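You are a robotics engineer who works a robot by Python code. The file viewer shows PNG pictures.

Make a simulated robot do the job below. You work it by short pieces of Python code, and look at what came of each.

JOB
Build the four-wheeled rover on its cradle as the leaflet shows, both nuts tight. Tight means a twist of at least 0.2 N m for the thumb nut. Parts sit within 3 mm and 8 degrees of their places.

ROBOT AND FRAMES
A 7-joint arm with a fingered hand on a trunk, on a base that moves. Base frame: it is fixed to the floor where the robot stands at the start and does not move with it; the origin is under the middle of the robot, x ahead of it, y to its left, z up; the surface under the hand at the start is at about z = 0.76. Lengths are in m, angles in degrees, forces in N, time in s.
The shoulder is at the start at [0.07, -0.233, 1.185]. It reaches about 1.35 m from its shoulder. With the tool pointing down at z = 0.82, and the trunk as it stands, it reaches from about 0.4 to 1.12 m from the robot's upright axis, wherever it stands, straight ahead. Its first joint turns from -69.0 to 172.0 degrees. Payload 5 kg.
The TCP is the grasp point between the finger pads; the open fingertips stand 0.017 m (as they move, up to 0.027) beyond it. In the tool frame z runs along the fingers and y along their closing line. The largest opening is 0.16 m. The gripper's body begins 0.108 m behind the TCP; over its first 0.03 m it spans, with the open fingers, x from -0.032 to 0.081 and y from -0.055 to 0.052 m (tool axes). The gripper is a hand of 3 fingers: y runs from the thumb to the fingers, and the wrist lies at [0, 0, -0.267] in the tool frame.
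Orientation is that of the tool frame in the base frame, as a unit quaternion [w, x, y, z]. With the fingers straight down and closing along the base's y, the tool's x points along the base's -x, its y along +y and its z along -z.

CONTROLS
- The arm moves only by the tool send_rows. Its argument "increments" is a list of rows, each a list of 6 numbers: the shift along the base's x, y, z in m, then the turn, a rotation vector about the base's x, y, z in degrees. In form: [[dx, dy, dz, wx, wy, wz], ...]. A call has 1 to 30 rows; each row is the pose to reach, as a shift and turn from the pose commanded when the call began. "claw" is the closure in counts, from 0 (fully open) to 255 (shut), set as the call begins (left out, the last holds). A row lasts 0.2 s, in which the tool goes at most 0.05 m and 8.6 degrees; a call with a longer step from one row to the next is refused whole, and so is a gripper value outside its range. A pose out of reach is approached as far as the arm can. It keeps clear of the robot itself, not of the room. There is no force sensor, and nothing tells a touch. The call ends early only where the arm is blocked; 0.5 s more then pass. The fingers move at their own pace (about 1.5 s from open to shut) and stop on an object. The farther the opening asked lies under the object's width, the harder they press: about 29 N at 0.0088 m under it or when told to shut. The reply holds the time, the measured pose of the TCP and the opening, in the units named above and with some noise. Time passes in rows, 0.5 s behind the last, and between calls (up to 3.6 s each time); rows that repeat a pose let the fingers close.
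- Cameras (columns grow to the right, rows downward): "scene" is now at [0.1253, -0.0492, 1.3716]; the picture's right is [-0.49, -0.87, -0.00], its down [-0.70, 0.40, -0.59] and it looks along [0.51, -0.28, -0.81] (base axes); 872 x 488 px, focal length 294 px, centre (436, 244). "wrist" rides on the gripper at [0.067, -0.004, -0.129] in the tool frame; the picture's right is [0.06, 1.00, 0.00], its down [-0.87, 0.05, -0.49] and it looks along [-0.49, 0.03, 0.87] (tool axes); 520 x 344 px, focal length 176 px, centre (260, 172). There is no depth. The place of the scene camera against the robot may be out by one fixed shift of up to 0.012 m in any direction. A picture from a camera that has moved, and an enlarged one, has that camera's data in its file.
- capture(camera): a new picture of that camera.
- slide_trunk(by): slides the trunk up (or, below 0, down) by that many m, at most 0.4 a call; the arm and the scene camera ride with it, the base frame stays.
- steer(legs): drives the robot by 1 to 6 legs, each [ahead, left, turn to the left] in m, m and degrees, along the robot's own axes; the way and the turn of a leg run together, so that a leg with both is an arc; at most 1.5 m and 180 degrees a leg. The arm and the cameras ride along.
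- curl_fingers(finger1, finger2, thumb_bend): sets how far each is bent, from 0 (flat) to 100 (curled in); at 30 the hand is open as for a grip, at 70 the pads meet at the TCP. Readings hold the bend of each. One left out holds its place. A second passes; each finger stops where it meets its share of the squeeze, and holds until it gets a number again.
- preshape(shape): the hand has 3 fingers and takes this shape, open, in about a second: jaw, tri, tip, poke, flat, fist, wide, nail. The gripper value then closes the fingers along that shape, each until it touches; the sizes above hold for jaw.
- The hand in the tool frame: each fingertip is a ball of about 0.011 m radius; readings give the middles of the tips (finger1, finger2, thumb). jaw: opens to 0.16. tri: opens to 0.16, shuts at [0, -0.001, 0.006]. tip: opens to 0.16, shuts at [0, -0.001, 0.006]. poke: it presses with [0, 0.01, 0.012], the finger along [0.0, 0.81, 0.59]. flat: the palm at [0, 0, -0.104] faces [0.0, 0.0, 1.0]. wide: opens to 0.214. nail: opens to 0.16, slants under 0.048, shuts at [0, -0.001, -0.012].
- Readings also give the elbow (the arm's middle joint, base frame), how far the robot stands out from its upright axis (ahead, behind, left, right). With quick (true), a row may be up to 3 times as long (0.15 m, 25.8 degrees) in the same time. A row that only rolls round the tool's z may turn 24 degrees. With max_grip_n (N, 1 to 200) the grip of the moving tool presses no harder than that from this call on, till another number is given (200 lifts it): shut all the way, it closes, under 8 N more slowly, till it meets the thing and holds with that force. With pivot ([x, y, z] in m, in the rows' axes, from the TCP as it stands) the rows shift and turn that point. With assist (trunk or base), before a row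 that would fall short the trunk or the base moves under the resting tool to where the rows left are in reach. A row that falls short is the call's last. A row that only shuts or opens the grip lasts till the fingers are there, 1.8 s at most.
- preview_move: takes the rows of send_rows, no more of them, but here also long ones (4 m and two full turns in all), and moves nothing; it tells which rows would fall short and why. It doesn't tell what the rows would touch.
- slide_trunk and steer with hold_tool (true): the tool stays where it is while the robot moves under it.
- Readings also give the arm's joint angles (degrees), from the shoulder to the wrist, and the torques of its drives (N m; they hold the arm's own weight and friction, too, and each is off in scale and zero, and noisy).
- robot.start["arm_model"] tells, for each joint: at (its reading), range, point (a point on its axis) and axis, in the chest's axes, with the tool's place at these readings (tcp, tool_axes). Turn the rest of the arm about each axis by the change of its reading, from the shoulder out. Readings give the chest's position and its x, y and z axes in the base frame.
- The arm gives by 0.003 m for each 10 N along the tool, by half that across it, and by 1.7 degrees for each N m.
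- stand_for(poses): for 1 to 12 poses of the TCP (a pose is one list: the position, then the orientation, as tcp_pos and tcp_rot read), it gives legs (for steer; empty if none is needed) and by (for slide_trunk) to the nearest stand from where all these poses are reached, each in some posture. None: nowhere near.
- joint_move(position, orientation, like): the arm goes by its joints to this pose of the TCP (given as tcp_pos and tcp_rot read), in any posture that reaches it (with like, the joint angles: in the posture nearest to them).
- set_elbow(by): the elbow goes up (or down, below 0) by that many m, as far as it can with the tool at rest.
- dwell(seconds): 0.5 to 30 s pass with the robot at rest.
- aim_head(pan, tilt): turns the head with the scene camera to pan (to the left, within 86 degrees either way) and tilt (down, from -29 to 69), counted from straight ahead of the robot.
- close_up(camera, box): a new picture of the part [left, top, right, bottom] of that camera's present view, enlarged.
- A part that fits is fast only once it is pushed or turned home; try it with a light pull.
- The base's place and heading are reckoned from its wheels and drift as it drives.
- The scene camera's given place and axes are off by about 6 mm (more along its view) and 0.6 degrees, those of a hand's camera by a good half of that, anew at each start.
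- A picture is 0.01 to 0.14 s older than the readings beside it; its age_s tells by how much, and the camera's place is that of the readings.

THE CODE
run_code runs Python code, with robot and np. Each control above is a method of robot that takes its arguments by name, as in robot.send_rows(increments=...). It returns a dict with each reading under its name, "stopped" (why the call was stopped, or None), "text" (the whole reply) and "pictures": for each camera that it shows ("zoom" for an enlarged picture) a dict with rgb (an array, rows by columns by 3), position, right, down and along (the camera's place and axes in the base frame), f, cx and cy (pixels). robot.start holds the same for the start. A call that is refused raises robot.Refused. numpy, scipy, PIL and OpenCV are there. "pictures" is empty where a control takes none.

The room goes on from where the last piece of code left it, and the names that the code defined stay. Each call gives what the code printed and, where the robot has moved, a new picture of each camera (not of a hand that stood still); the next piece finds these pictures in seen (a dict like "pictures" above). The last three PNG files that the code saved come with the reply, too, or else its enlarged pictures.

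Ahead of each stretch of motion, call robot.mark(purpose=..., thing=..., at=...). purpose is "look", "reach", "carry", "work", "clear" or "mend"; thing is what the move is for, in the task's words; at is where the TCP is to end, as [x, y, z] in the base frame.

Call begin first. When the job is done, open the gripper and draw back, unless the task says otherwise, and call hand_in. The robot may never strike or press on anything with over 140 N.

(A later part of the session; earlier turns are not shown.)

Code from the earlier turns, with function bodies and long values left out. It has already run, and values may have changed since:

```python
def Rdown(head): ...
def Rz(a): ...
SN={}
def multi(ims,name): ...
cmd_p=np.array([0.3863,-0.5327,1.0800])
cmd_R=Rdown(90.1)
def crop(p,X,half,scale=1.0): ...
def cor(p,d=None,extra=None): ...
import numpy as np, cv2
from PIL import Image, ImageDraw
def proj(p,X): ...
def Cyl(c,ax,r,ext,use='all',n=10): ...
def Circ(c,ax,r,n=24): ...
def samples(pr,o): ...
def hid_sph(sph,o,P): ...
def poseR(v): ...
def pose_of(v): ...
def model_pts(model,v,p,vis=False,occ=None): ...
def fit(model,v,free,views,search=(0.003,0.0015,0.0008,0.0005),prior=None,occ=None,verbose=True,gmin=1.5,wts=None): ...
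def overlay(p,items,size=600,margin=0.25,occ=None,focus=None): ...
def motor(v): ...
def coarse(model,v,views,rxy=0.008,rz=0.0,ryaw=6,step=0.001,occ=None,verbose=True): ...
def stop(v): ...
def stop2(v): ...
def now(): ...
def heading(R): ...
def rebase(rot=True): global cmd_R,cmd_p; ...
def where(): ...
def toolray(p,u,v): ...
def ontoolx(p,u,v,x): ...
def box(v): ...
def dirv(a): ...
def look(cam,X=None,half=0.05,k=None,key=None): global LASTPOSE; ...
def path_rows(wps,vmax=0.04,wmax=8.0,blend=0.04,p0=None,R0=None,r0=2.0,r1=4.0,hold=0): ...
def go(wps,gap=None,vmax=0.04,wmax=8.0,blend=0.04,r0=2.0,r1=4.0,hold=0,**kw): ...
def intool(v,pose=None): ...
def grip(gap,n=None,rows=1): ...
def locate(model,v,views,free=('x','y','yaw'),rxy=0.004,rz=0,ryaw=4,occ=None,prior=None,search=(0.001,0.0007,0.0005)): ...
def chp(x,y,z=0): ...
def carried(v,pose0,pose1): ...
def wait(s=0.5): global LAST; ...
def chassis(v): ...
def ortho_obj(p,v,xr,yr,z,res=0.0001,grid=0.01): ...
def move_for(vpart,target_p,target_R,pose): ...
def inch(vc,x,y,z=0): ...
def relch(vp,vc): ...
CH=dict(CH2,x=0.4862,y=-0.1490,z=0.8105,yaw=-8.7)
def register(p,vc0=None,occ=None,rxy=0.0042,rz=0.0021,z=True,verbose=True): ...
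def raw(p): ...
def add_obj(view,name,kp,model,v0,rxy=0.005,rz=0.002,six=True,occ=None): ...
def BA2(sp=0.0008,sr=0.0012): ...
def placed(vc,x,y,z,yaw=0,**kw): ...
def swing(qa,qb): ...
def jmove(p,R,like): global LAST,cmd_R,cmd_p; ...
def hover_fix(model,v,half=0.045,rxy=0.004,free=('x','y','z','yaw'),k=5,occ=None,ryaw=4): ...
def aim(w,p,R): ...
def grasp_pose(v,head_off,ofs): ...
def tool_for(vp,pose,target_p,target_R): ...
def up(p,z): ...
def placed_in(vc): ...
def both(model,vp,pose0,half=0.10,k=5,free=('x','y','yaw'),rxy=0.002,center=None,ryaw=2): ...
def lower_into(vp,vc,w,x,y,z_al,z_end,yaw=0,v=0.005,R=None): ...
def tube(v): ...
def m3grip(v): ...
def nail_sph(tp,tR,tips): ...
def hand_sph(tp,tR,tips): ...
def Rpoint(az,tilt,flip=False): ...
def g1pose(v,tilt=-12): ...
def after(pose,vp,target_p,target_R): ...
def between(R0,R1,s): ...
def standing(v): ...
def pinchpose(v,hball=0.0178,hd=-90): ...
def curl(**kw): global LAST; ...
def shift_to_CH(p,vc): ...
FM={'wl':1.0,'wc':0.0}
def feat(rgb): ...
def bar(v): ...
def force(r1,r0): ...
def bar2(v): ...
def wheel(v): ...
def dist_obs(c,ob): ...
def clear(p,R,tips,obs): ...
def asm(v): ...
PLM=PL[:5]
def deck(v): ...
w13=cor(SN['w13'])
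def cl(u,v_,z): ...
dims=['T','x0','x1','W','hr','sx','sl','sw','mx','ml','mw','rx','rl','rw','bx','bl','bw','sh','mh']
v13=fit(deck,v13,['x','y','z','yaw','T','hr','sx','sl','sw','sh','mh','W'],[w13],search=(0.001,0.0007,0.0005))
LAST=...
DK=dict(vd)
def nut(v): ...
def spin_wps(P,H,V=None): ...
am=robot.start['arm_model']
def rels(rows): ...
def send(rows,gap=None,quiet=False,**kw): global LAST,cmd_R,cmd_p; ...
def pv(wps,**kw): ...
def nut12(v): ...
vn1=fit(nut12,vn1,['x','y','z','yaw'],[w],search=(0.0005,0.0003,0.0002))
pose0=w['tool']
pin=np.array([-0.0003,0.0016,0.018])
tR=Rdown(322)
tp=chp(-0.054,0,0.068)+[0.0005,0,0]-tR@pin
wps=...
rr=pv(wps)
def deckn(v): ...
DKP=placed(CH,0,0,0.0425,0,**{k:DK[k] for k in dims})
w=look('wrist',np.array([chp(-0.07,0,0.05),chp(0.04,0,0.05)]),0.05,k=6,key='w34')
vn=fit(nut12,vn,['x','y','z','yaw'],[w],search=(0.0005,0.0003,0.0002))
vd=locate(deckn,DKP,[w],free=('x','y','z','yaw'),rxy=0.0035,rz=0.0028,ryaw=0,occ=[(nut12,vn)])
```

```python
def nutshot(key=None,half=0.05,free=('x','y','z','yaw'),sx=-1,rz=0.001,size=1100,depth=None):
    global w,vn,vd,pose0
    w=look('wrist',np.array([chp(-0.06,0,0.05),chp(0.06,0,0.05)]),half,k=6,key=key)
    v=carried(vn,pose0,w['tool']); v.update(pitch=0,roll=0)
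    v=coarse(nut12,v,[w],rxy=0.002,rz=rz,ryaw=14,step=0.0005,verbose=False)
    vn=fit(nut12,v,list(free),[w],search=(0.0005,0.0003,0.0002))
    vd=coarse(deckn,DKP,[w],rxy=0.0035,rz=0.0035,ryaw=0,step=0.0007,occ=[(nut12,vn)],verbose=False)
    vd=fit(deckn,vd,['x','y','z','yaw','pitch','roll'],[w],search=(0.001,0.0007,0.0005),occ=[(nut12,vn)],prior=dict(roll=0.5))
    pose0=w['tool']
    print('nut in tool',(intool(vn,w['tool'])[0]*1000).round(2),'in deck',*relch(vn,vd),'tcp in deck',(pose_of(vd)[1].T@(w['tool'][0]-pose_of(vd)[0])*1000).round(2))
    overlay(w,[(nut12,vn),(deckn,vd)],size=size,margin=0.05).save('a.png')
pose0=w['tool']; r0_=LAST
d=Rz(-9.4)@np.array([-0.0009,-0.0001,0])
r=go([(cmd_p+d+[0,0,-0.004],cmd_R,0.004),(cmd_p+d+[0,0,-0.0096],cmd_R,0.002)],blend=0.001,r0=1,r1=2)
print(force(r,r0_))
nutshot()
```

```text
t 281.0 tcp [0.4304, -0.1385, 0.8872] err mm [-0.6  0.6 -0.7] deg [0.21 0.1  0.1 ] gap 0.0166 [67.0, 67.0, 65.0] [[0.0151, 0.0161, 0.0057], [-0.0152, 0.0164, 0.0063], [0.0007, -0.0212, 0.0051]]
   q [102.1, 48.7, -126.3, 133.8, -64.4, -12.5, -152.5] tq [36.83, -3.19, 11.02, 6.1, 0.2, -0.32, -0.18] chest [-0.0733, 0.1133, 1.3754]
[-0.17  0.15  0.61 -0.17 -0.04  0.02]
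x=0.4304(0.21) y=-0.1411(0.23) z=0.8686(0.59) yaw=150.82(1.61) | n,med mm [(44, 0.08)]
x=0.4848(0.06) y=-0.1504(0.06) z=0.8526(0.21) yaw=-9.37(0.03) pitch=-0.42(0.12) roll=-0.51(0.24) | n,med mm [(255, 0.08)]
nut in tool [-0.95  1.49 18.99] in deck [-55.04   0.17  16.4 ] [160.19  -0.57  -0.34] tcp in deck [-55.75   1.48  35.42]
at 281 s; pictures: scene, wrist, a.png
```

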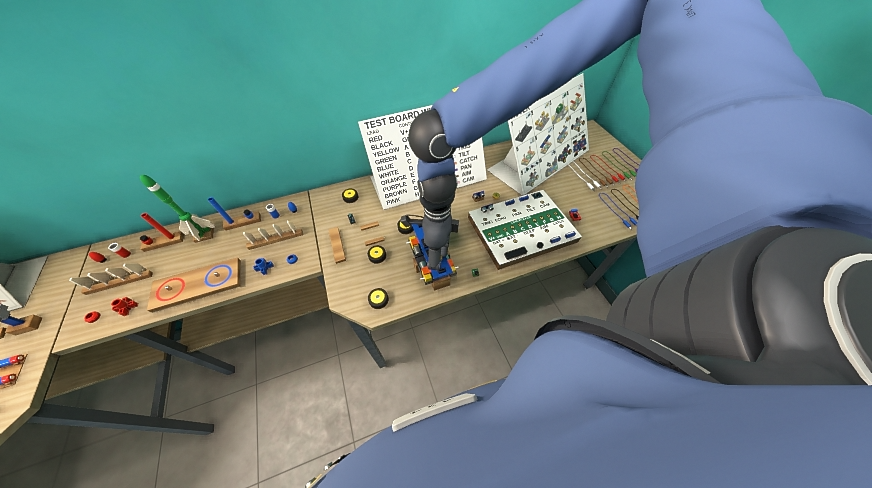

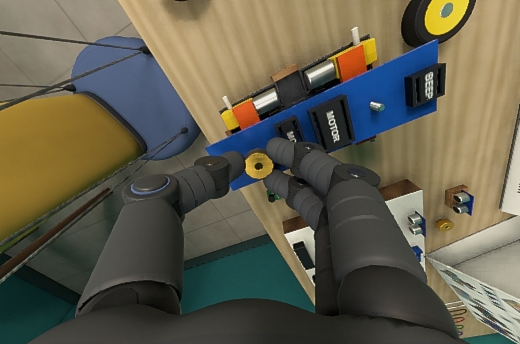

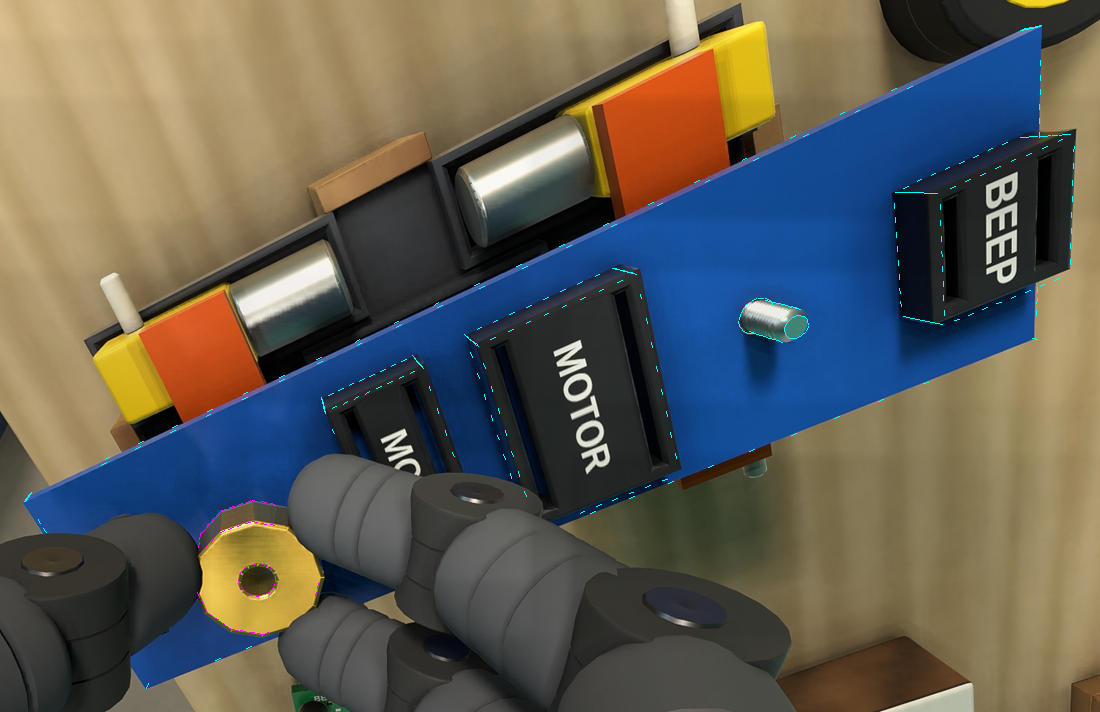

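```python
def to_frame(p,v):
    c,R=pose_of(v); q={k:p[k] for k in p if k not in ('given',)}; q['position']=R.T@(p['position']-c)
    for k in ['right','down','along']: q[k]=R.T@p[k]
    if 'sph' in p: q['sph']=[(R.T@(a-c),b) for a,b in p['sph']]
    if 'tool' in p: q['tool']=(R.T@(p['tool'][0]-c),R.T@p['tool'][1])
    return q
Z6=dict(x=0,y=0,z=0,yaw=0,pitch=0,roll=0)
P6=['x','y','z','yaw','pitch','roll']
FM.update(wl=1,wc=1)
dd={k:DK[k] for k in dims}; dd['mh']=0.0102; dd['sh']=0.0098; dd['st']=0.0172
views={'w28':cor(SN['w28']),'w30':cor(SN['w30']),'w34':cor(SN['w34']),'now':w,'w13':w13}
poses={'w28':dict(DK),'w30':dict(DKP,x=0.4854,y=-0.1491,z=0.856,yaw=-9.19),'w34':dict(DKP,x=0.4853,y=-0.1498,z=0.8523),'now':dict(vd),'w13':dict(v13)}
for it in range(3):
    qs=[]
    for k in views:
        poses[k]=fit(deck,dict(poses[k],**dd),P6,[views[k]],search=(0.0007,0.0005,0.0004),verbose=it==2,prior=dict(roll=0.5,pitch=0.5))
        qs.append(to_frame(views[k],poses[k]))
    v=fit(deck,dict(Z6,**dd),[d for d in dims],qs,search=(0.0007,0.0005,0.0003),prior=dict(T=0.0002))
    dd={k:v[k] for k in list(dims)+['st']}
v=fit(deckn,dict(Z6,**dd),['st'],[qs[2],qs[3]],search=(0.0007,0.0005)); dd['st']=v['st']
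multi([overlay(qs[2],[(deckn,dict(Z6,**dd))],size=1400,margin=0.05)],'a.png')
DKP.update(dd); DK.update(dd)
```

```text
T=0.0040(0.04) x0=-0.0999(0.02) x1=0.1038(0.05) W=0.0560(0.03) hr=0.0034(0.03) sx=-0.0876(0.03) sl=0.0092(0.05) sw=0.0218(0.05) mx=-0.0202(0.04) ml=0.0207(0.08) mw=0.0427(0.06) rx=0.0158(0.05) rl=0.0305(0.10) rw=0.0418(0.06) bx=0.0909(0.08) bl=0.0222(0.15) bw=0.0238(0.05) sh=0.0095(0.16) mh=0.0092(0.10) | n,med mm [(340, 0.05), (316, 0.05), (221, 0.04), (214, 0.05), (245, 0.06)]
T=0.0042(0.04) x0=-0.0999(0.02) x1=0.1037(0.06) W=0.0560(0.03) hr=0.0034(0.03) sx=-0.0876(0.02) sl=0.0093(0.04) sw=0.0219(0.05) mx=-0.0201(0.02) ml=0.0209(0.05) mw=0.0428(0.05) rx=0.0159(0.03) rl=0.0310(0.06) rw=0.0419(0.05) bx=0.0910(0.04) bl=0.0229(0.07) bw=0.0238(0.05) sh=0.0088(0.12) mh=0.0087(0.07) | n,med mm [(354, 0.04), (334, 0.04), (277, 0.04), (272, 0.05), (257, 0.06)]
x=0.7070(0.02) y=0.0871(0.03) z=0.7730(0.07) yaw=-9.46(0.02) pitch=0.03(0.06) roll=-0.19(0.20) | n,med mm [(357, 0.04)]
x=0.4855(0.02) y=-0.1491(0.03) z=0.8564(0.05) yaw=-9.18(0.02) pitch=0.43(0.04) roll=0.03(0.17) | n,med mm [(341, 0.04)]
x=0.4854(0.03) y=-0.1498(0.04) z=0.8525(0.12) yaw=-9.41(0.02) pitch=0.17(0.07) roll=-0.12(0.17) | n,med mm [(297, 0.05)]
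x=0.4848(0.04) y=-0.1502(0.04) z=0.8533(0.12) yaw=-9.43(0.02) pitch=0.05(0.07) roll=-0.04(0.16) | n,med mm [(292, 0.05)]
x=0.7055(0.03) y=0.0872(0.06) z=0.7726(0.09) yaw=-9.34(0.04) pitch=0.06(0.07) roll=-0.21(0.20) | n,med mm [(258, 0.05)]
T=0.0042(0.04) x0=-0.0999(0.02) x1=0.1037(0.05) W=0.0560(0.03) hr=0.0034(0.03) sx=-0.0876(0.02) sl=0.0093(0.04) sw=0.0219(0.05) mx=-0.0201(0.02) ml=0.0210(0.05) mw=0.0429(0.05) rx=0.0159(0.03) rl=0.0310(0.05) rw=0.0419(0.05) bx=0.0910(0.05) bl=0.0230(0.06) bw=0.0240(0.05) sh=0.0088(0.12) mh=0.0086(0.06) | n,med mm [(358, 0.05), (328, 0.04), (287, 0.04), (278, 0.05), (258, 0.06)]
st=0.0167(0.12) | n,med mm [(332, 0.05), (338, 0.04)]
at 281 s; pictures: a.png
```

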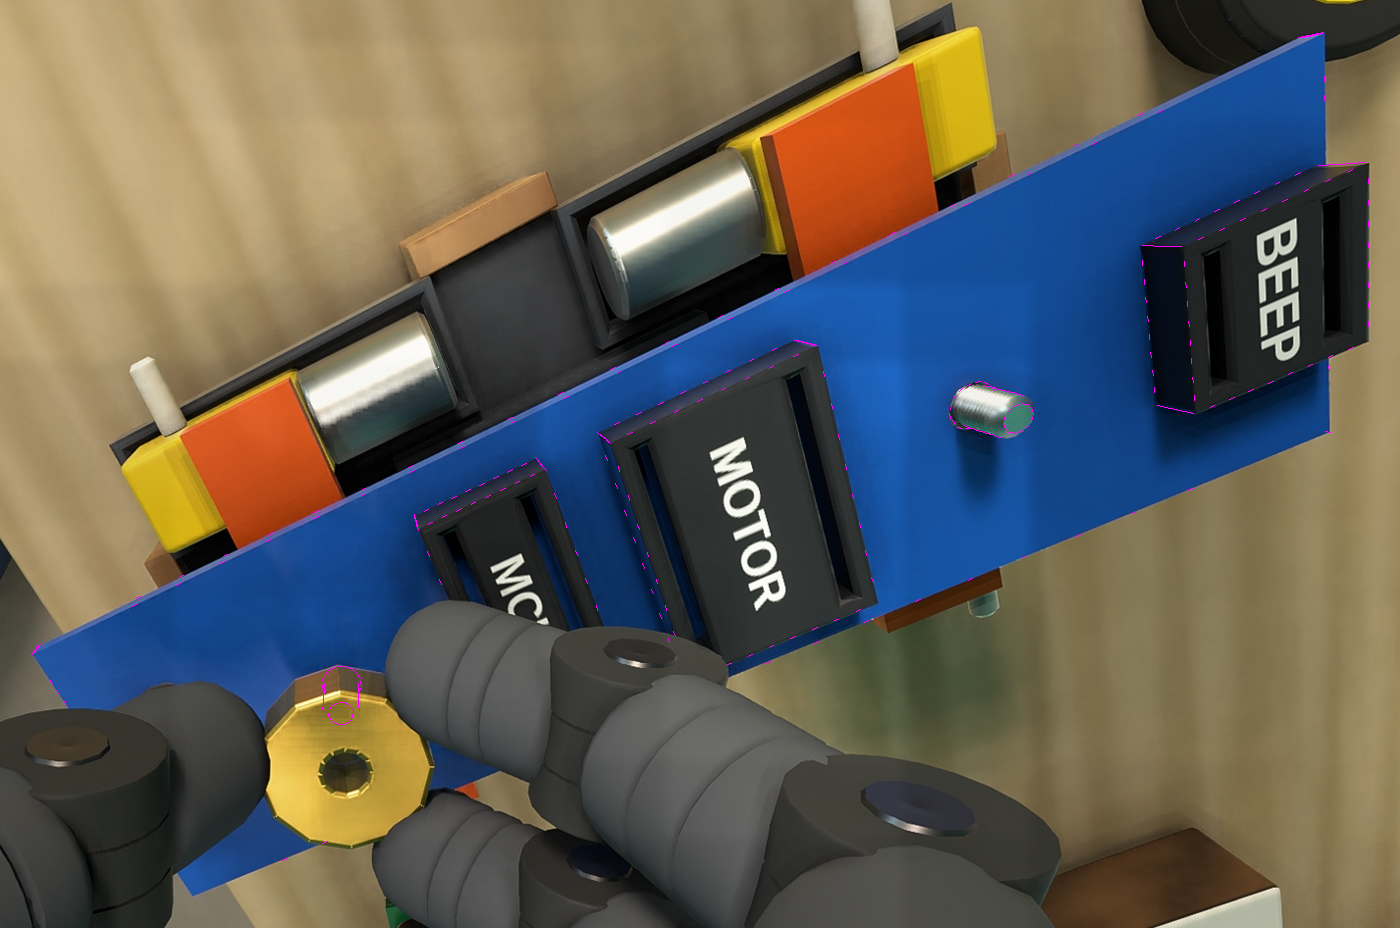

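```python
print(relch(vn,poses['now']))
r1_=LAST
r=go([(cmd_p+Rz(-9.4)@np.array([0.0004,0,0])+[0,0,-0.0022],cmd_R,0.002)],blend=0.001,r0=1,r1=1)
print(force(r,r0_),force(r,r1_))
nutshot()
```

```text
(array([-55.12,   0.08,  15.29]), array([160.25,   0.04,  -0.05]))
t 281.8 tcp [0.4316, -0.1388, 0.8847] err mm [ 0.3  0.3 -1. ] deg [0.21 0.1  0.1 ] gap 0.0166 [67.0, 67.0, 65.0] [[0.0151, 0.0161, 0.0057], [-0.0152, 0.0164, 0.0063], [0.0007, -0.0212, 0.0051]]
   q [101.8, 48.6, -126.4, 133.6, -64.3, -12.7, -152.5] tq [36.83, -3.84, 10.85, 6.57, 0.32, -0.19, -0.13] chest [-0.0733, 0.1132, 1.3754]
[ 0.48 -0.39  0.56 -0.13  0.01  0.06] [ 0.65 -0.54 -0.06  0.05  0.05  0.04]
x=0.4313(0.20) y=-0.1410(0.22) z=0.8657(0.57) yaw=150.18(1.51) | n,med mm [(40, 0.06)]
x=0.4853(0.04) y=-0.1495(0.04) z=0.8529(0.12) yaw=-9.34(0.02) pitch=-0.03(0.07) roll=-0.16(0.16) | n,med mm [(309, 0.05)]
nut in tool [-1.17  1.65 19.27] in deck [-54.63  -0.4   12.85] [159.53  -0.09  -0.14] tcp in deck [-55.53   1.37  32.12]
at 282 s; pictures: scene, wrist, a.png
```

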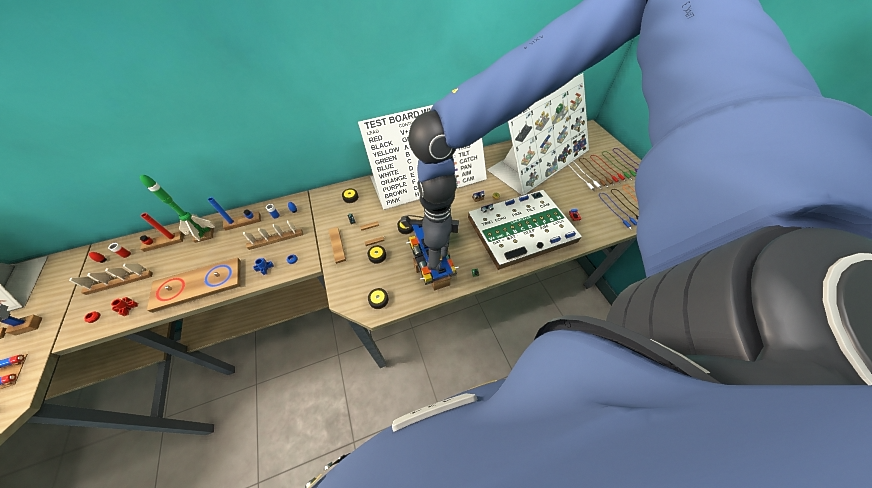

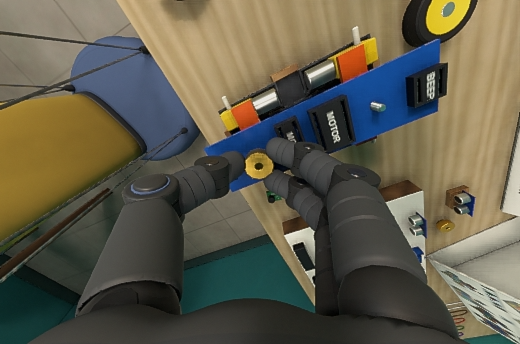

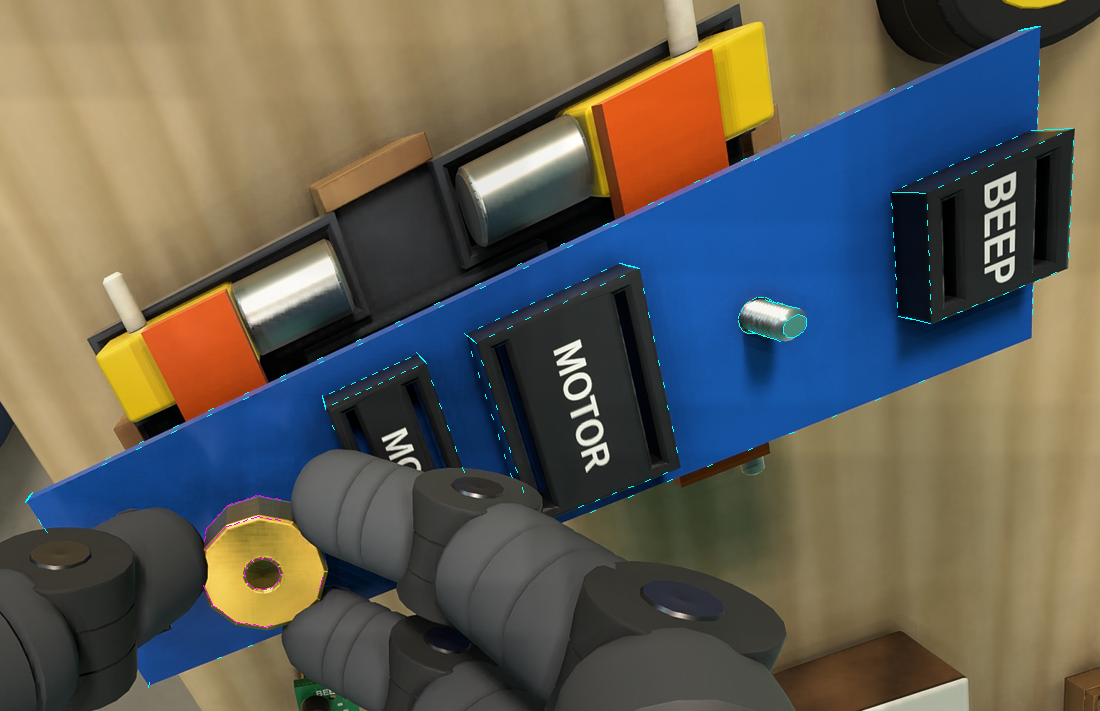

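```python
r1_=LAST
r=go([(cmd_p+Rz(-9.4)@np.array([0.0002,0,0])+[0,0,-0.0016],cmd_R,0.002)],blend=0.001,r0=1,r1=1)
print(force(r,r0_),force(r,r1_))
nutshot()
c=crop(w,pose_of(vn)[0]+[0,0,0.014],(150,130),3); Image.fromarray(c['rgb']).save('b.png')
```

```text
t 282.8 tcp [0.4321, -0.1396, 0.8843] err mm [ 0.6 -0.4  0.2] deg [0.1  0.05 0.21] gap 0.0162 [68.0, 67.0, 66.0] [[0.0154, 0.0146, 0.0045], [-0.0152, 0.0162, 0.0057], [0.0004, -0.0188, 0.0049]]
   q [101.7, 48.5, -126.3, 133.5, -64.3, -12.8, -152.6] tq [37.04, -3.52, 10.68, 6.83, 0.28, -0.2, -0.11] chest [-0.0733, 0.1132, 1.3754]
[ 0.83 -0.21  0.27 -0.15  0.09  0.08] [ 0.35  0.18 -0.28 -0.02  0.08  0.02]
x=0.4327(0.26) y=-0.1405(0.25) z=0.8666(0.71) yaw=149.94(1.60) | n,med mm [(34, 0.06)]
x=0.4860(0.04) y=-0.1494(0.04) z=0.8543(0.13) yaw=-9.43(0.02) pitch=0.04(0.07) roll=0.04(0.16) | n,med mm [(307, 0.05)]
nut in tool [-1.18  1.9  17.88] in deck [-53.99   0.03  12.25] [159.38   0.05   0.02] tcp in deck [-55.08   1.92  30.13]
at 283 s; pictures: scene, wrist, a.png, b.png
```

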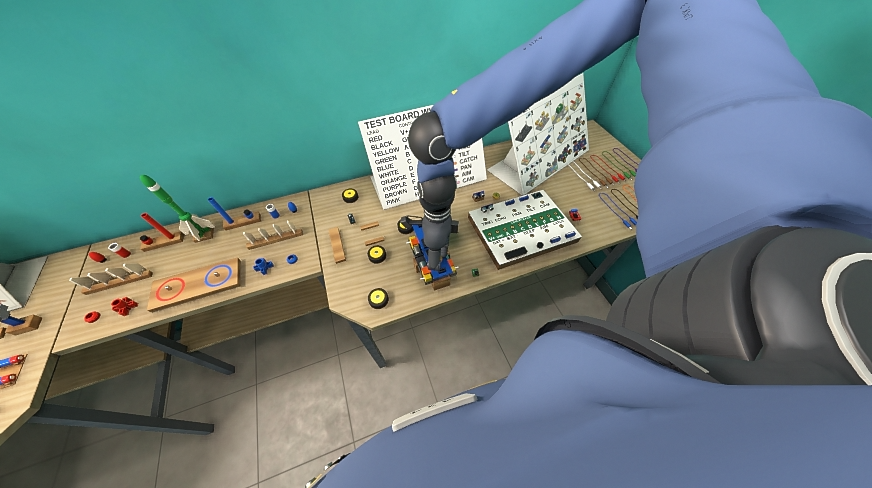

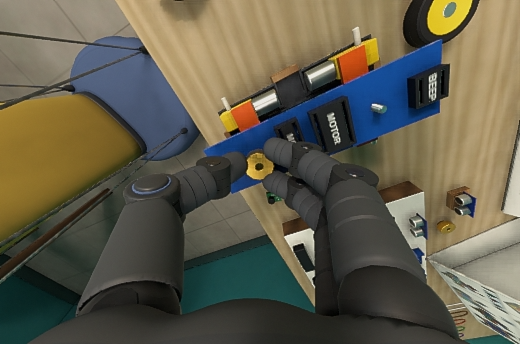

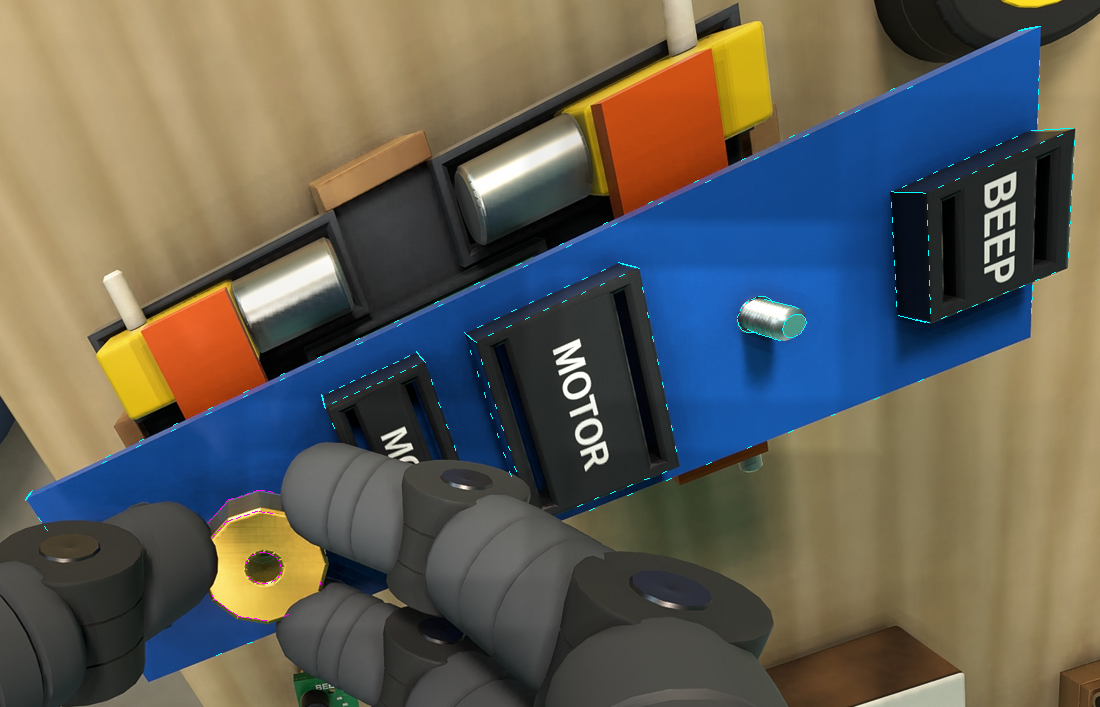

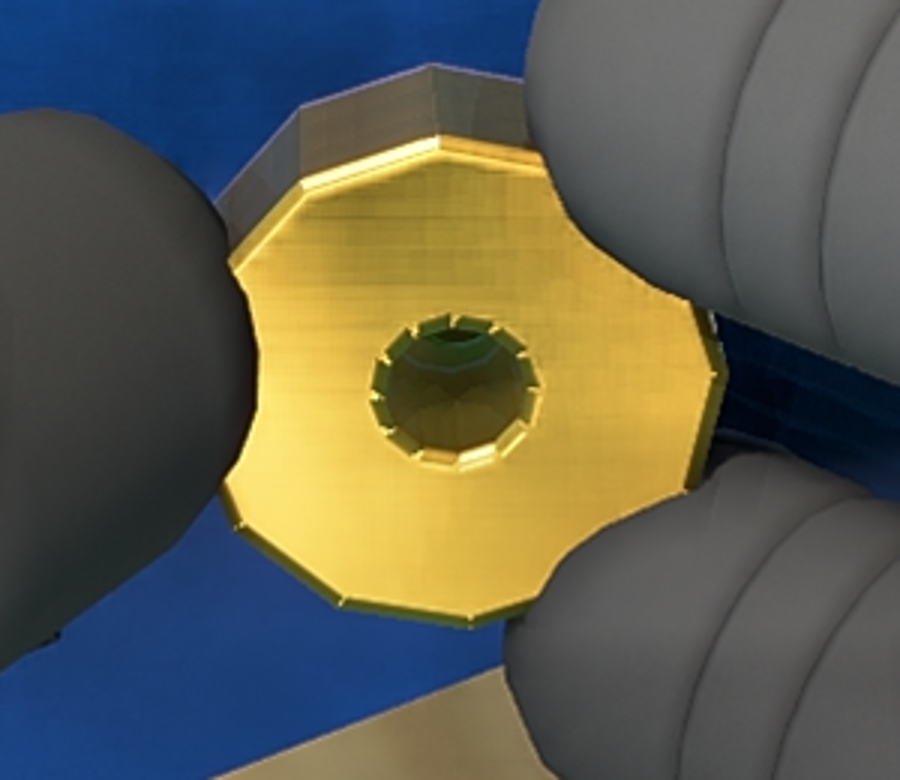

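```python
def spin(h0,h1,axis,z0,z1,pin=(0,0),step=14,r0=2,r1=2.5):
    """rows that roll the upright tool from heading h0 to h1 about the upright line through axis (x,y); pin = that line in the tool"""
    T=abs(h1-h0)/step; D=max(T+(r0+r1)/2,r0+r1); n=int(np.ceil(D)); tt=np.linspace(0,D,n*50+1); ss=lambda x:0.5-0.5*np.cos(np.pi*np.clip(x,0,1))
    v=ss(tt/r0)*ss((D-tt)/r1); u=np.r_[0,np.cumsum((v[1:]+v[:-1])/2)]; u/=u[-1]; rows=[]
    for k in range(1,n+1):
        s_=u[k*50]; R=Rdown(h0+(h1-h0)*s_); rows.append((np.array([axis[0],axis[1],z0+(z1-z0)*s_])-R@np.array([pin[0],pin[1],0]),R))
    return rows
robot.mark(purpose='work',thing='first thumb nut',at=[float(x) for x in cmd_p])
PIN=np.array([-0.0005,0.0018]); AX=(cmd_p+cmd_R@np.r_[PIN,0])[:2]; print(AX)
r1_=LAST; zc=cmd_p[2]
r=send(spin(322,180,AX,zc,zc,PIN,step=12),quick=True)
print(force(r,r1_))
nutshot()
c=crop(w,pose_of(vn)[0]+[0,0,0.014],(150,130),3); Image.fromarray(c['rgb']).save('b.png')
```

```text
[ 0.4327 -0.1407]
t 286.3 tcp [0.4354, -0.1409, 0.8861] err mm [0.9 0.3 2. ] deg [-0.16  0.32  0.  ] gap 0.0146 [68.0, 67.0, 66.0] [[0.015, 0.0147, 0.0064], [-0.0152, 0.0162, 0.0057], [-0.0002, -0.0178, 0.0037]]
   q [97.3, 49.8, -121.4, 132.4, -67.7, -13.6, -11.4] tq [36.84, -3.05, 11.92, 6.06, 0.49, -0.24, -0.13] chest [-0.0741, 0.1132, 1.3831]
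Traceback (most recent call last):
  File "code151", line 13, in <module>
    print(force(r,r1_))
          ~~~~~^^^^^^^
  File "code100", line 7, in force
    q=np.array(r1['joint angles']); p,R,J,_=fkb(q[None]); J=J[0].copy(); J[3:]/=0.3
                                            ~~~^^^^^^^^^
  File "code15", line 6, in fkb
    ax.append(R@AX[i]); ps.append(R@PT[i]+t)
              ~^~~~~~
ValueError: matmul: Input operand 1 does not have enough dimensions (has 0, gufunc core with signature (n?,k),(k,m?)->(n?,m?) requires 1)
at 286 s; pictures: scene, wrist
```

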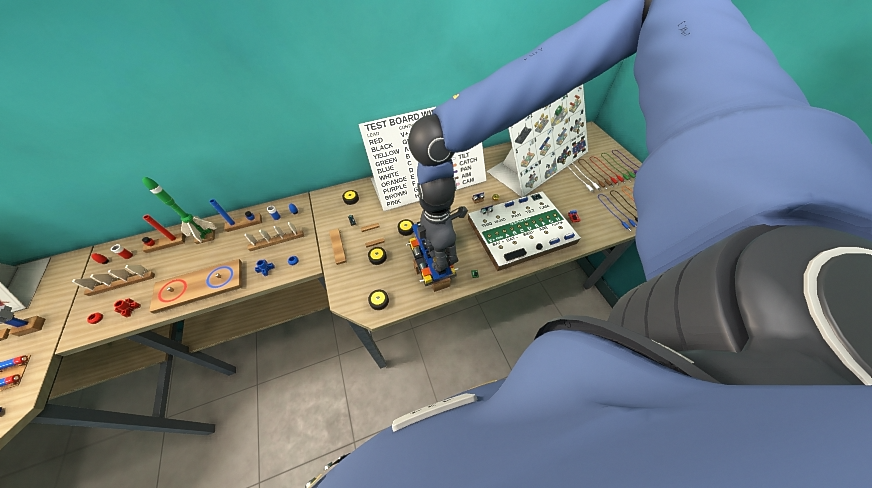

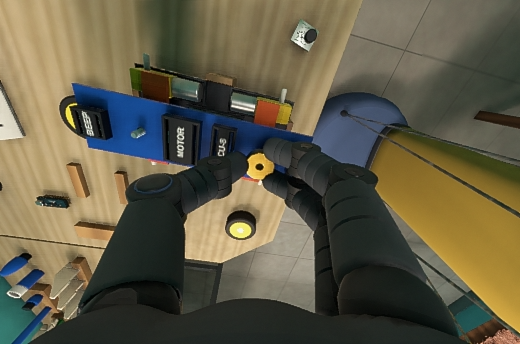

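```python
NAX=AX.copy()
AX=np.array(am['axis'],float); AX/=np.linalg.norm(AX,axis=1)[:,None]
print(force(r,r1_))
nutshot()
c=crop(w,pose_of(vn)[0]+[0,0,0.014],(150,130),3); Image.fromarray(c['rgb']).save('b.png')
```

```text
[-1.25 -0.34 -0.61 -0.06 -0.22 -0.01]
x=0.4322(0.08) y=-0.1391(0.29) z=0.8700(0.57) yaw=6.61(1.43) | n,med mm [(36, 0.05)]
x=0.4871(0.07) y=-0.1480(0.05) z=0.8546(0.17) yaw=-9.29(0.03) pitch=-0.16(0.09) roll=0.18(0.17) | n,med mm [(304, 0.06)]
nut in tool [ 0.16  2.45 15.23] in deck [-55.52  -0.02  15.57] [15.9   0.2  -0.13] tcp in deck [-53.05   0.6   30.78]
at 286 s; pictures: a.png, b.png
```

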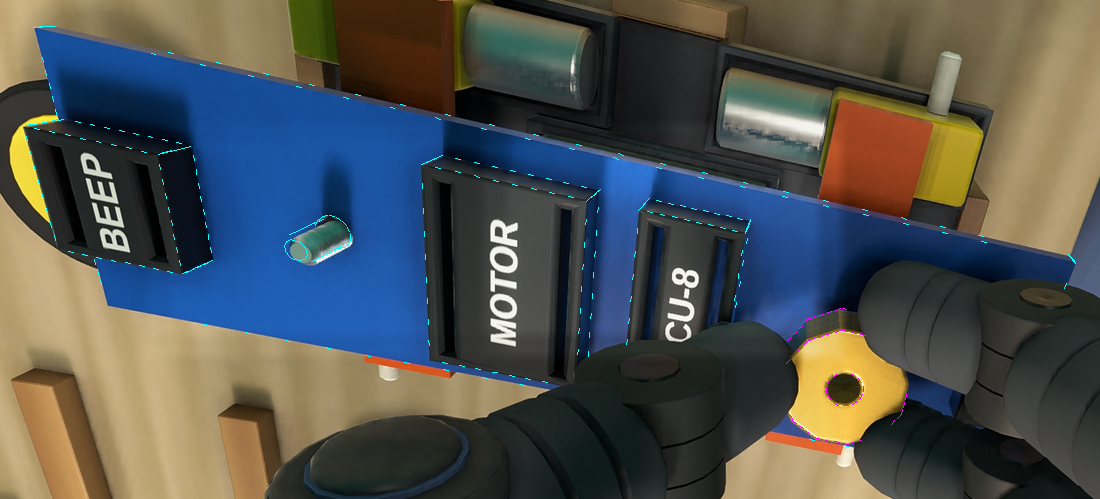

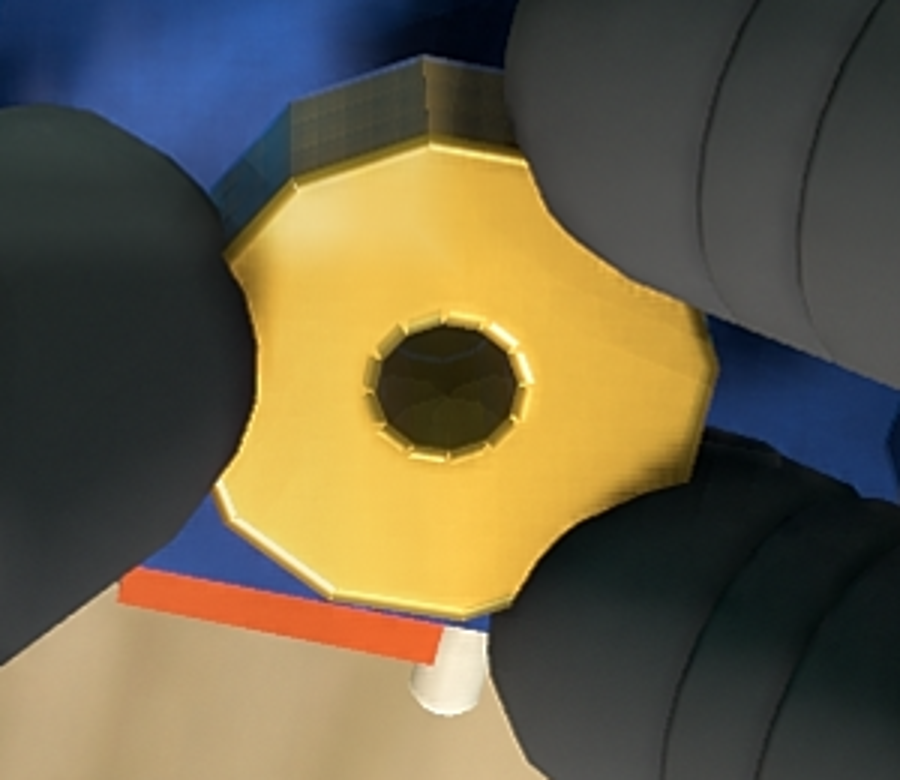

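```python
def stud(v): return [Cyl((0,0,0),2,0.003,(0.004,v['st']-0.001),'side',10),Circ((0,0,v['st']),2,0.002,14)]
def studfit(p,vd_,sx=1,free=('x','y')):
    q=to_frame(p,vd_); v=dict(Z6,x=sx*0.054,st=0.0167)
    v=fit(stud,v,list(free),[q],search=(0.0008,0.0005,0.0003)); return v,q
v,q=studfit(w,vd); im1=overlay(q,[(stud,v)],size=400,margin=0.6)
v2,q2=studfit(views['now'],poses['now']); im2=overlay(q2,[(stud,v2)],size=400,margin=0.6)
s=look('scene',chp(-0.054,0,0.06),0.05,k=6)
multi([im1,im2,Image.fromarray(s['rgb']).resize((s['rgb'].shape[1]*3,s['rgb'].shape[0]*3),Image.BICUBIC)],'a.png')
oc=[(deck,vd)]+PLM
vc=locate(asm,dict(CH,bz=0.0142),[w],free=('x','y','z','yaw'),rxy=0.0035,rz=0.0028,ryaw=0,occ=oc); print(relch(vd,vc),relch(vn,vc))
```

```text
x=0.0536(0.17) y=-0.0002(0.14) | n,med mm [(14, 0.02)]
x=0.0540(0.08) y=0.0000(0.07) | n,med mm [(33, 0.02)]
coarse [0.7 1.4 1.4] 0 4.02
x=0.4862(0.07) y=-0.1477(0.03) z=0.8131(0.20) yaw=-9.42(0.03) | n,med mm [(247, 0.14)]
(array([ 0.87, -0.15, 41.52]), array([ 0.13, -0.16,  0.18])) (array([-54.7 ,  -0.34,  56.94]), array([16.03,  0.  ,  0.  ]))
at 286 s; pictures: a.png
```

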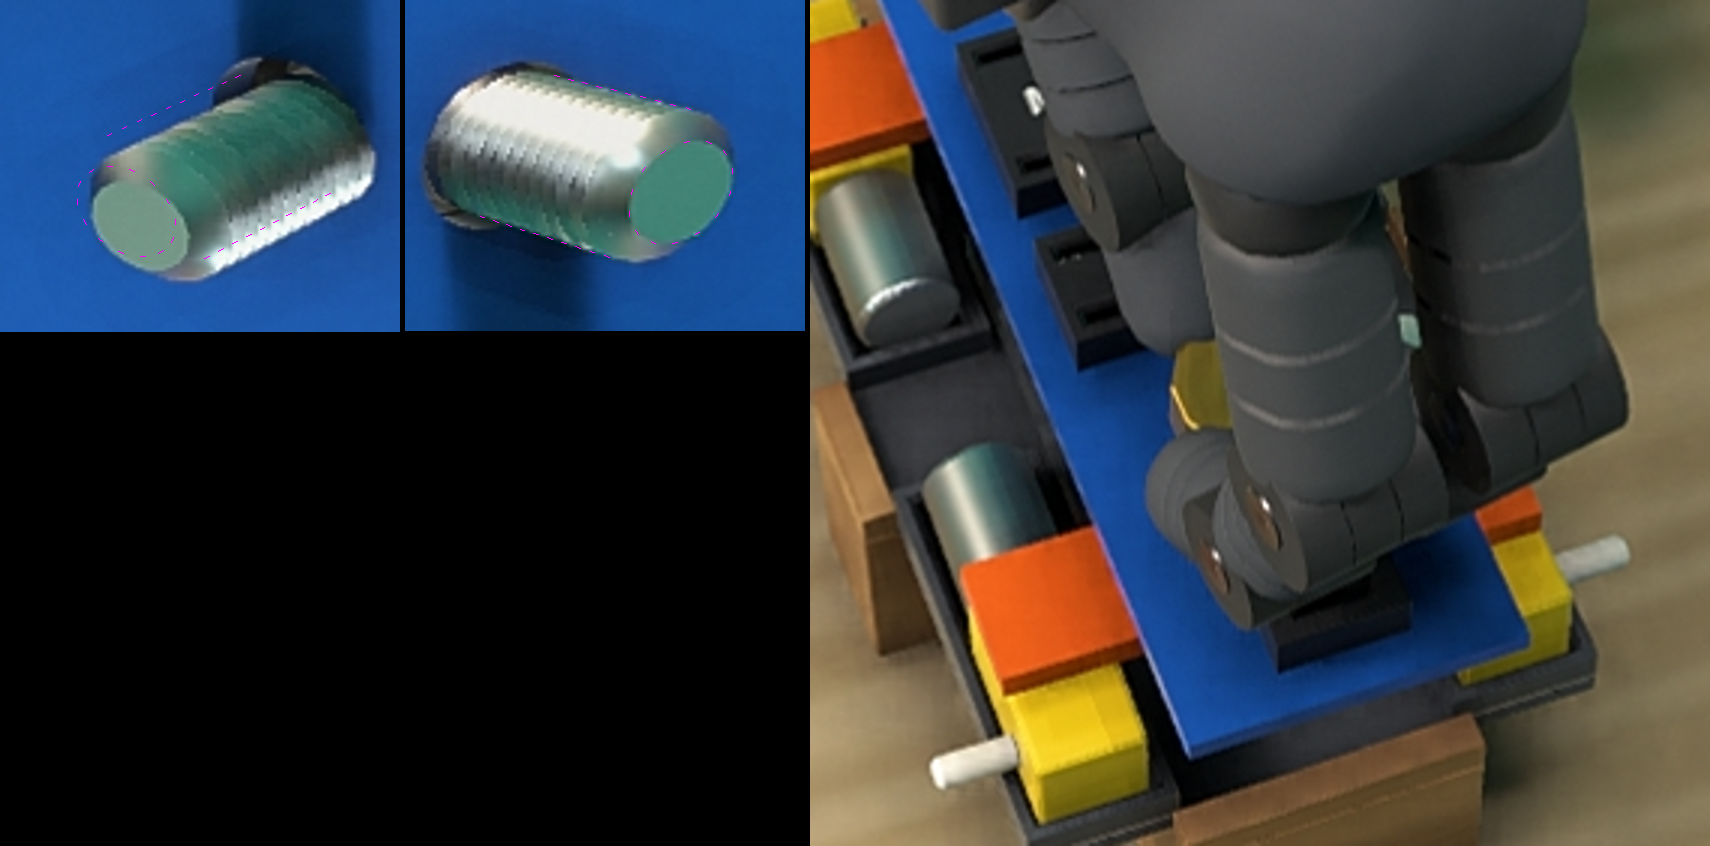

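```python
r1_=LAST
r=send(spin(180,2,NAX+[0.0003,0],zc,zc+0.0003,PIN,step=14),quick=True)
print(force(r,r1_)); r2_=r
r=grip(0.030)
print(force(r,r2_))
nutshot(rz=0.004)
c=crop(w,pose_of(vn)[0]+[0,0,0.014],(150,130),3); Image.fromarray(c['rgb']).save('b.png')
v,q=studfit(w,vd)
```

```text
t 289.7 tcp [0.4322, -0.14, 0.8848] err mm [1.1 0.2 0.4] deg [0.24 0.09 0.11] gap 0.015 [68.0, 68.0, 66.0] [[0.015, 0.0147, 0.0064], [-0.0152, 0.0162, 0.0057], [-0.0002, -0.0178, 0.0037]]
   q [93.1, 51.8, -115.9, 132.8, -71.0, -14.3, 166.0] tq [35.69, -0.6, 11.71, 6.62, 0.24, -0.36, -0.18] chest [-0.0742, 0.1132, 1.3829]
[ 0.82  1.12  0.24 -0.14  0.26 -0.04]
t 291.2 tcp [0.4309, -0.1394, 0.8861] err mm [-0.2  0.8  1.7] deg [0.32 0.01 0.27] gap 0.0325 [63.0, 63.0, 61.0] [[0.015, 0.0256, 0.0062], [-0.0152, 0.0254, 0.0056], [0.0, -0.0292, 0.0058]]
   q [93.2, 51.7, -115.9, 132.9, -71.1, -14.2, 166.0] tq [34.89, -1.28, 10.94, 6.2, 0.06, -0.19, -0.23] chest [-0.0746, 0.1133, 1.383]
[-0.02  0.25  1.79  0.05 -0.17 -0.05]
x=0.4336(0.06) y=-0.1410(0.19) z=0.8637(0.39) yaw=-171.52(1.00) | n,med mm [(75, 0.04)]
x=0.4873(0.07) y=-0.1511(0.10) z=0.8532(0.21) yaw=-9.32(0.08) pitch=-0.11(0.15) roll=0.30(0.36) | n,med mm [(105, 0.07)]
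nut in tool [-1.09  1.88 20.4 ] in deck [-54.65   1.29  10.66] [-162.19   -0.19    0.26] tcp in deck [-56.63   2.02  31.06]
x=0.0540(0.00) y=0.0000(0.00) | n,med mm []
at 292 s; pictures: scene, wrist, a.png, b.png
```

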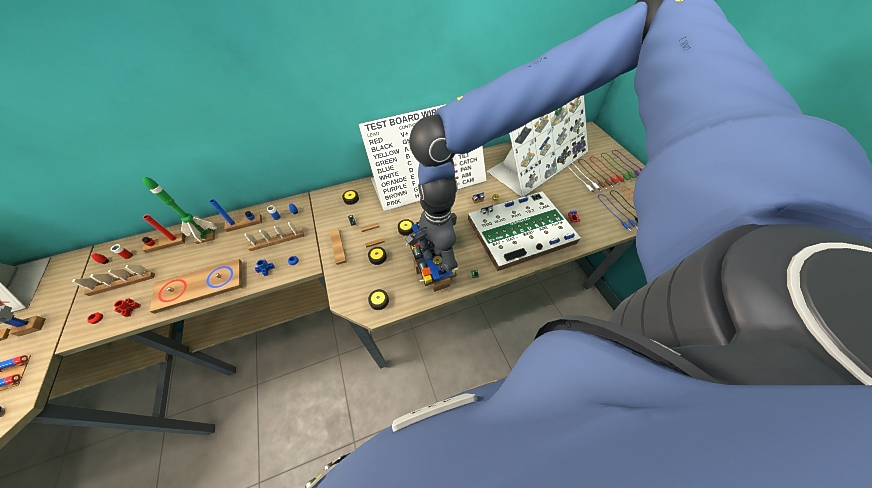

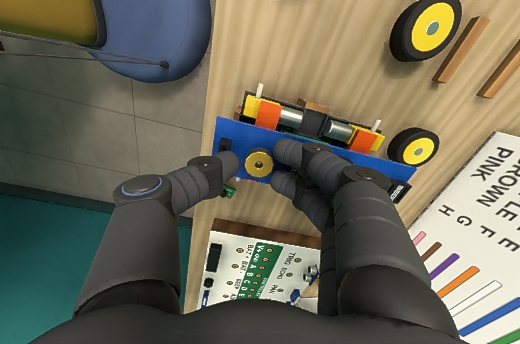

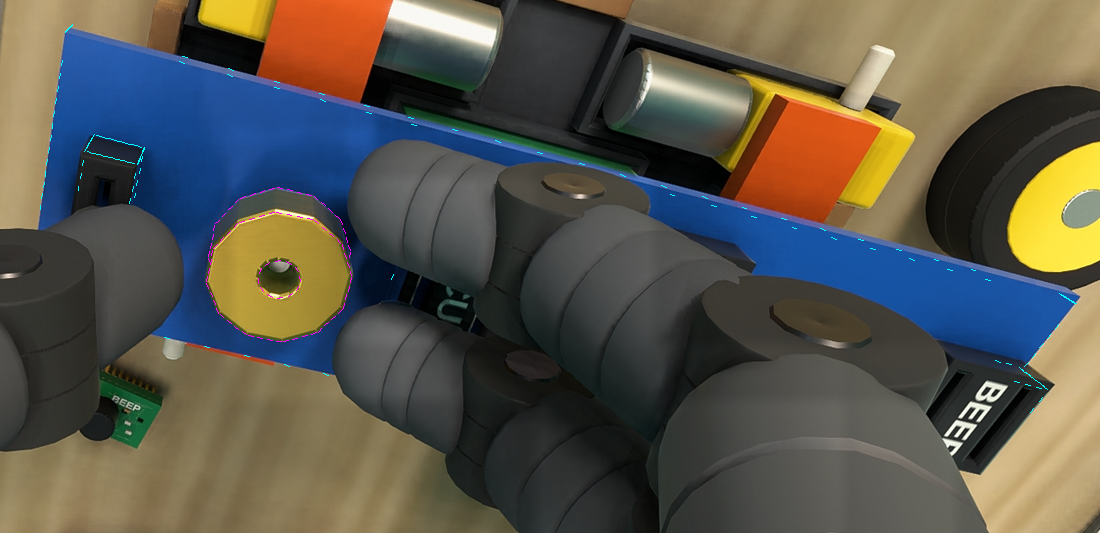

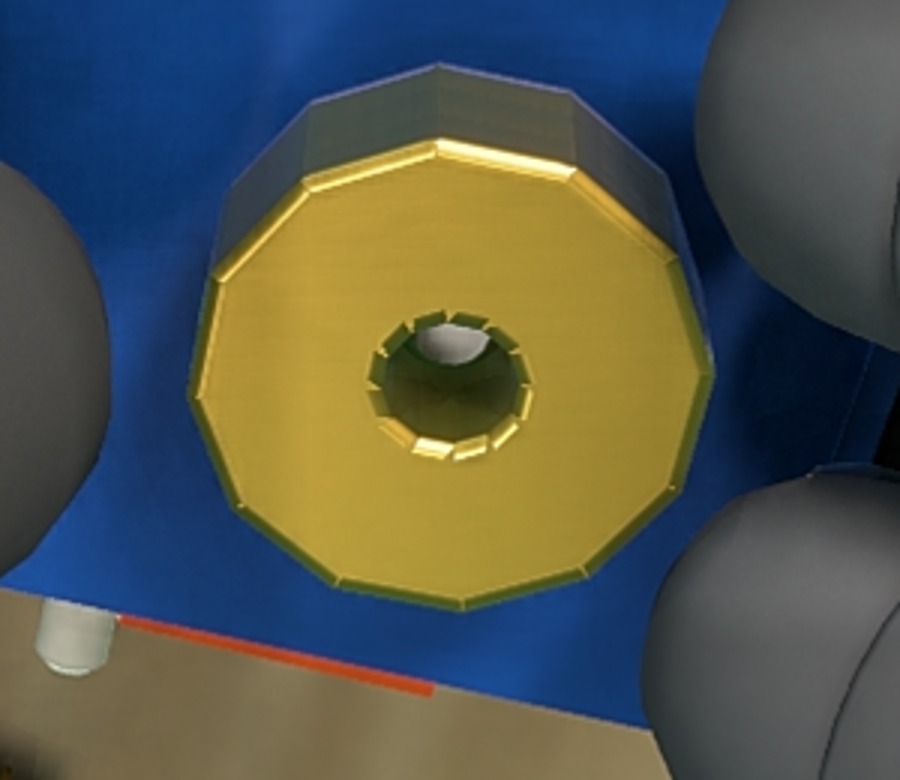

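```python
def stud_depth(w,vn,sx):
    c=crop(w,pose_of(vn)[0]+[0,0,0.014],(45,45),6); im=Image.fromarray(c['rgb']); d=ImageDraw.Draw(im)
    p,_=pose_of(vn); cam=w['position']; u=(p-cam)[:2]; u/=np.linalg.norm(u)
    for dep in range(0,11,2):
        uv=proj(c,p+np.array([u[0]*0.002,u[1]*0.002,0.014-dep/1000])); d.line([(uv[0]-12,uv[1]),(uv[0]+12,uv[1])],fill=(255,0,255)); d.text((uv[0]+15,uv[1]-5),str(dep),fill=(255,0,255))
    return im
im0=stud_depth(w,vn,-1); vn_prev=dict(vn)
zc=cmd_p[2]; AXN=NAX+[0.0003,0]
r=send(spin(2,322,AXN,zc,zc,PIN,step=22,r0=1.5,r1=2),quick=True,quiet=True)
r=grip(0.009,8); r1_=r
r=send(spin(322,2,AXN,zc,zc,PIN,step=16),quick=True)
print(force(r,r1_)); r2_=r
r=grip(0.030)
print(force(r,r2_))
nutshot(rz=0.005)
multi([im0,stud_depth(w,vn,-1)],'b.png')
```

```text
t 296.5 tcp [0.4312, -0.1403, 0.8868] err mm [-0.6 -1.1  2.4] deg [ 0.05 -0.36  0.21] gap 0.0244 [70.0, 66.0, 64.0] [[0.0152, 0.0139, 0.0034], [-0.0149, 0.0188, 0.0056], [0.0, -0.022, 0.0039]]
   q [100.1, 48.7, -125.8, 133.0, -64.4, -14.2, -153.1] tq [33.94, -3.79, 8.84, 4.8, 0.23, -0.75, -0.19] chest [-0.075, 0.1135, 1.389]
t 301.4 tcp [0.4308, -0.1389, 0.8855] err mm [-0.3  1.3  1.1] deg [ 0.24 -0.08  0.27] gap 0.0134 [70.0, 68.0, 67.0] [[0.016, 0.0105, 0.0039], [-0.0152, 0.0145, 0.0052], [0.0005, -0.0157, 0.0039]]
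   q [93.0, 51.5, -115.8, 132.8, -71.1, -14.5, 166.2] tq [35.79, 0.11, 10.12, 4.47, -0.73, -1.06, -0.03] chest [-0.0733, 0.1141, 1.3852]
[-0.28  3.59 -5.57 -0.2   0.07  0.16]
t 302.9 tcp [0.433, -0.1398, 0.8902] err mm [1.9 0.4 5.8] deg [ 0.01 -0.49  0.11] gap 0.0349 [63.0, 61.0, 62.0] [[0.0154, 0.0257, 0.0047], [-0.0152, 0.0285, 0.0048], [0.0002, -0.0239, 0.0038]]
   q [93.3, 51.6, -115.7, 132.9, -71.4, -14.5, 166.4] tq [28.23, -0.97, 6.4, 6.81, 0.38, 0.49, -0.2] chest [-0.0735, 0.114, 1.3853]
[ 4.8  -4.07 10.55 -0.05 -0.03 -0.15]
x=0.4329(0.06) y=-0.1385(0.21) z=0.8696(0.44) yaw=-163.26(1.19) | n,med mm [(61, 0.06)]
x=0.4834(0.08) y=-0.1513(0.09) z=0.8522(0.30) yaw=-9.47(0.07) pitch=0.33(0.22) roll=-0.02(0.40) | n,med mm [(107, 0.18)]
nut in tool [ 1.47  0.43 19.56] in deck [-52.06   4.28  17.15] [-153.78    0.3     0.13] tcp in deck [-52.4    2.72  36.7 ]
at 303 s; pictures: scene, wrist, a.png, b.png
```

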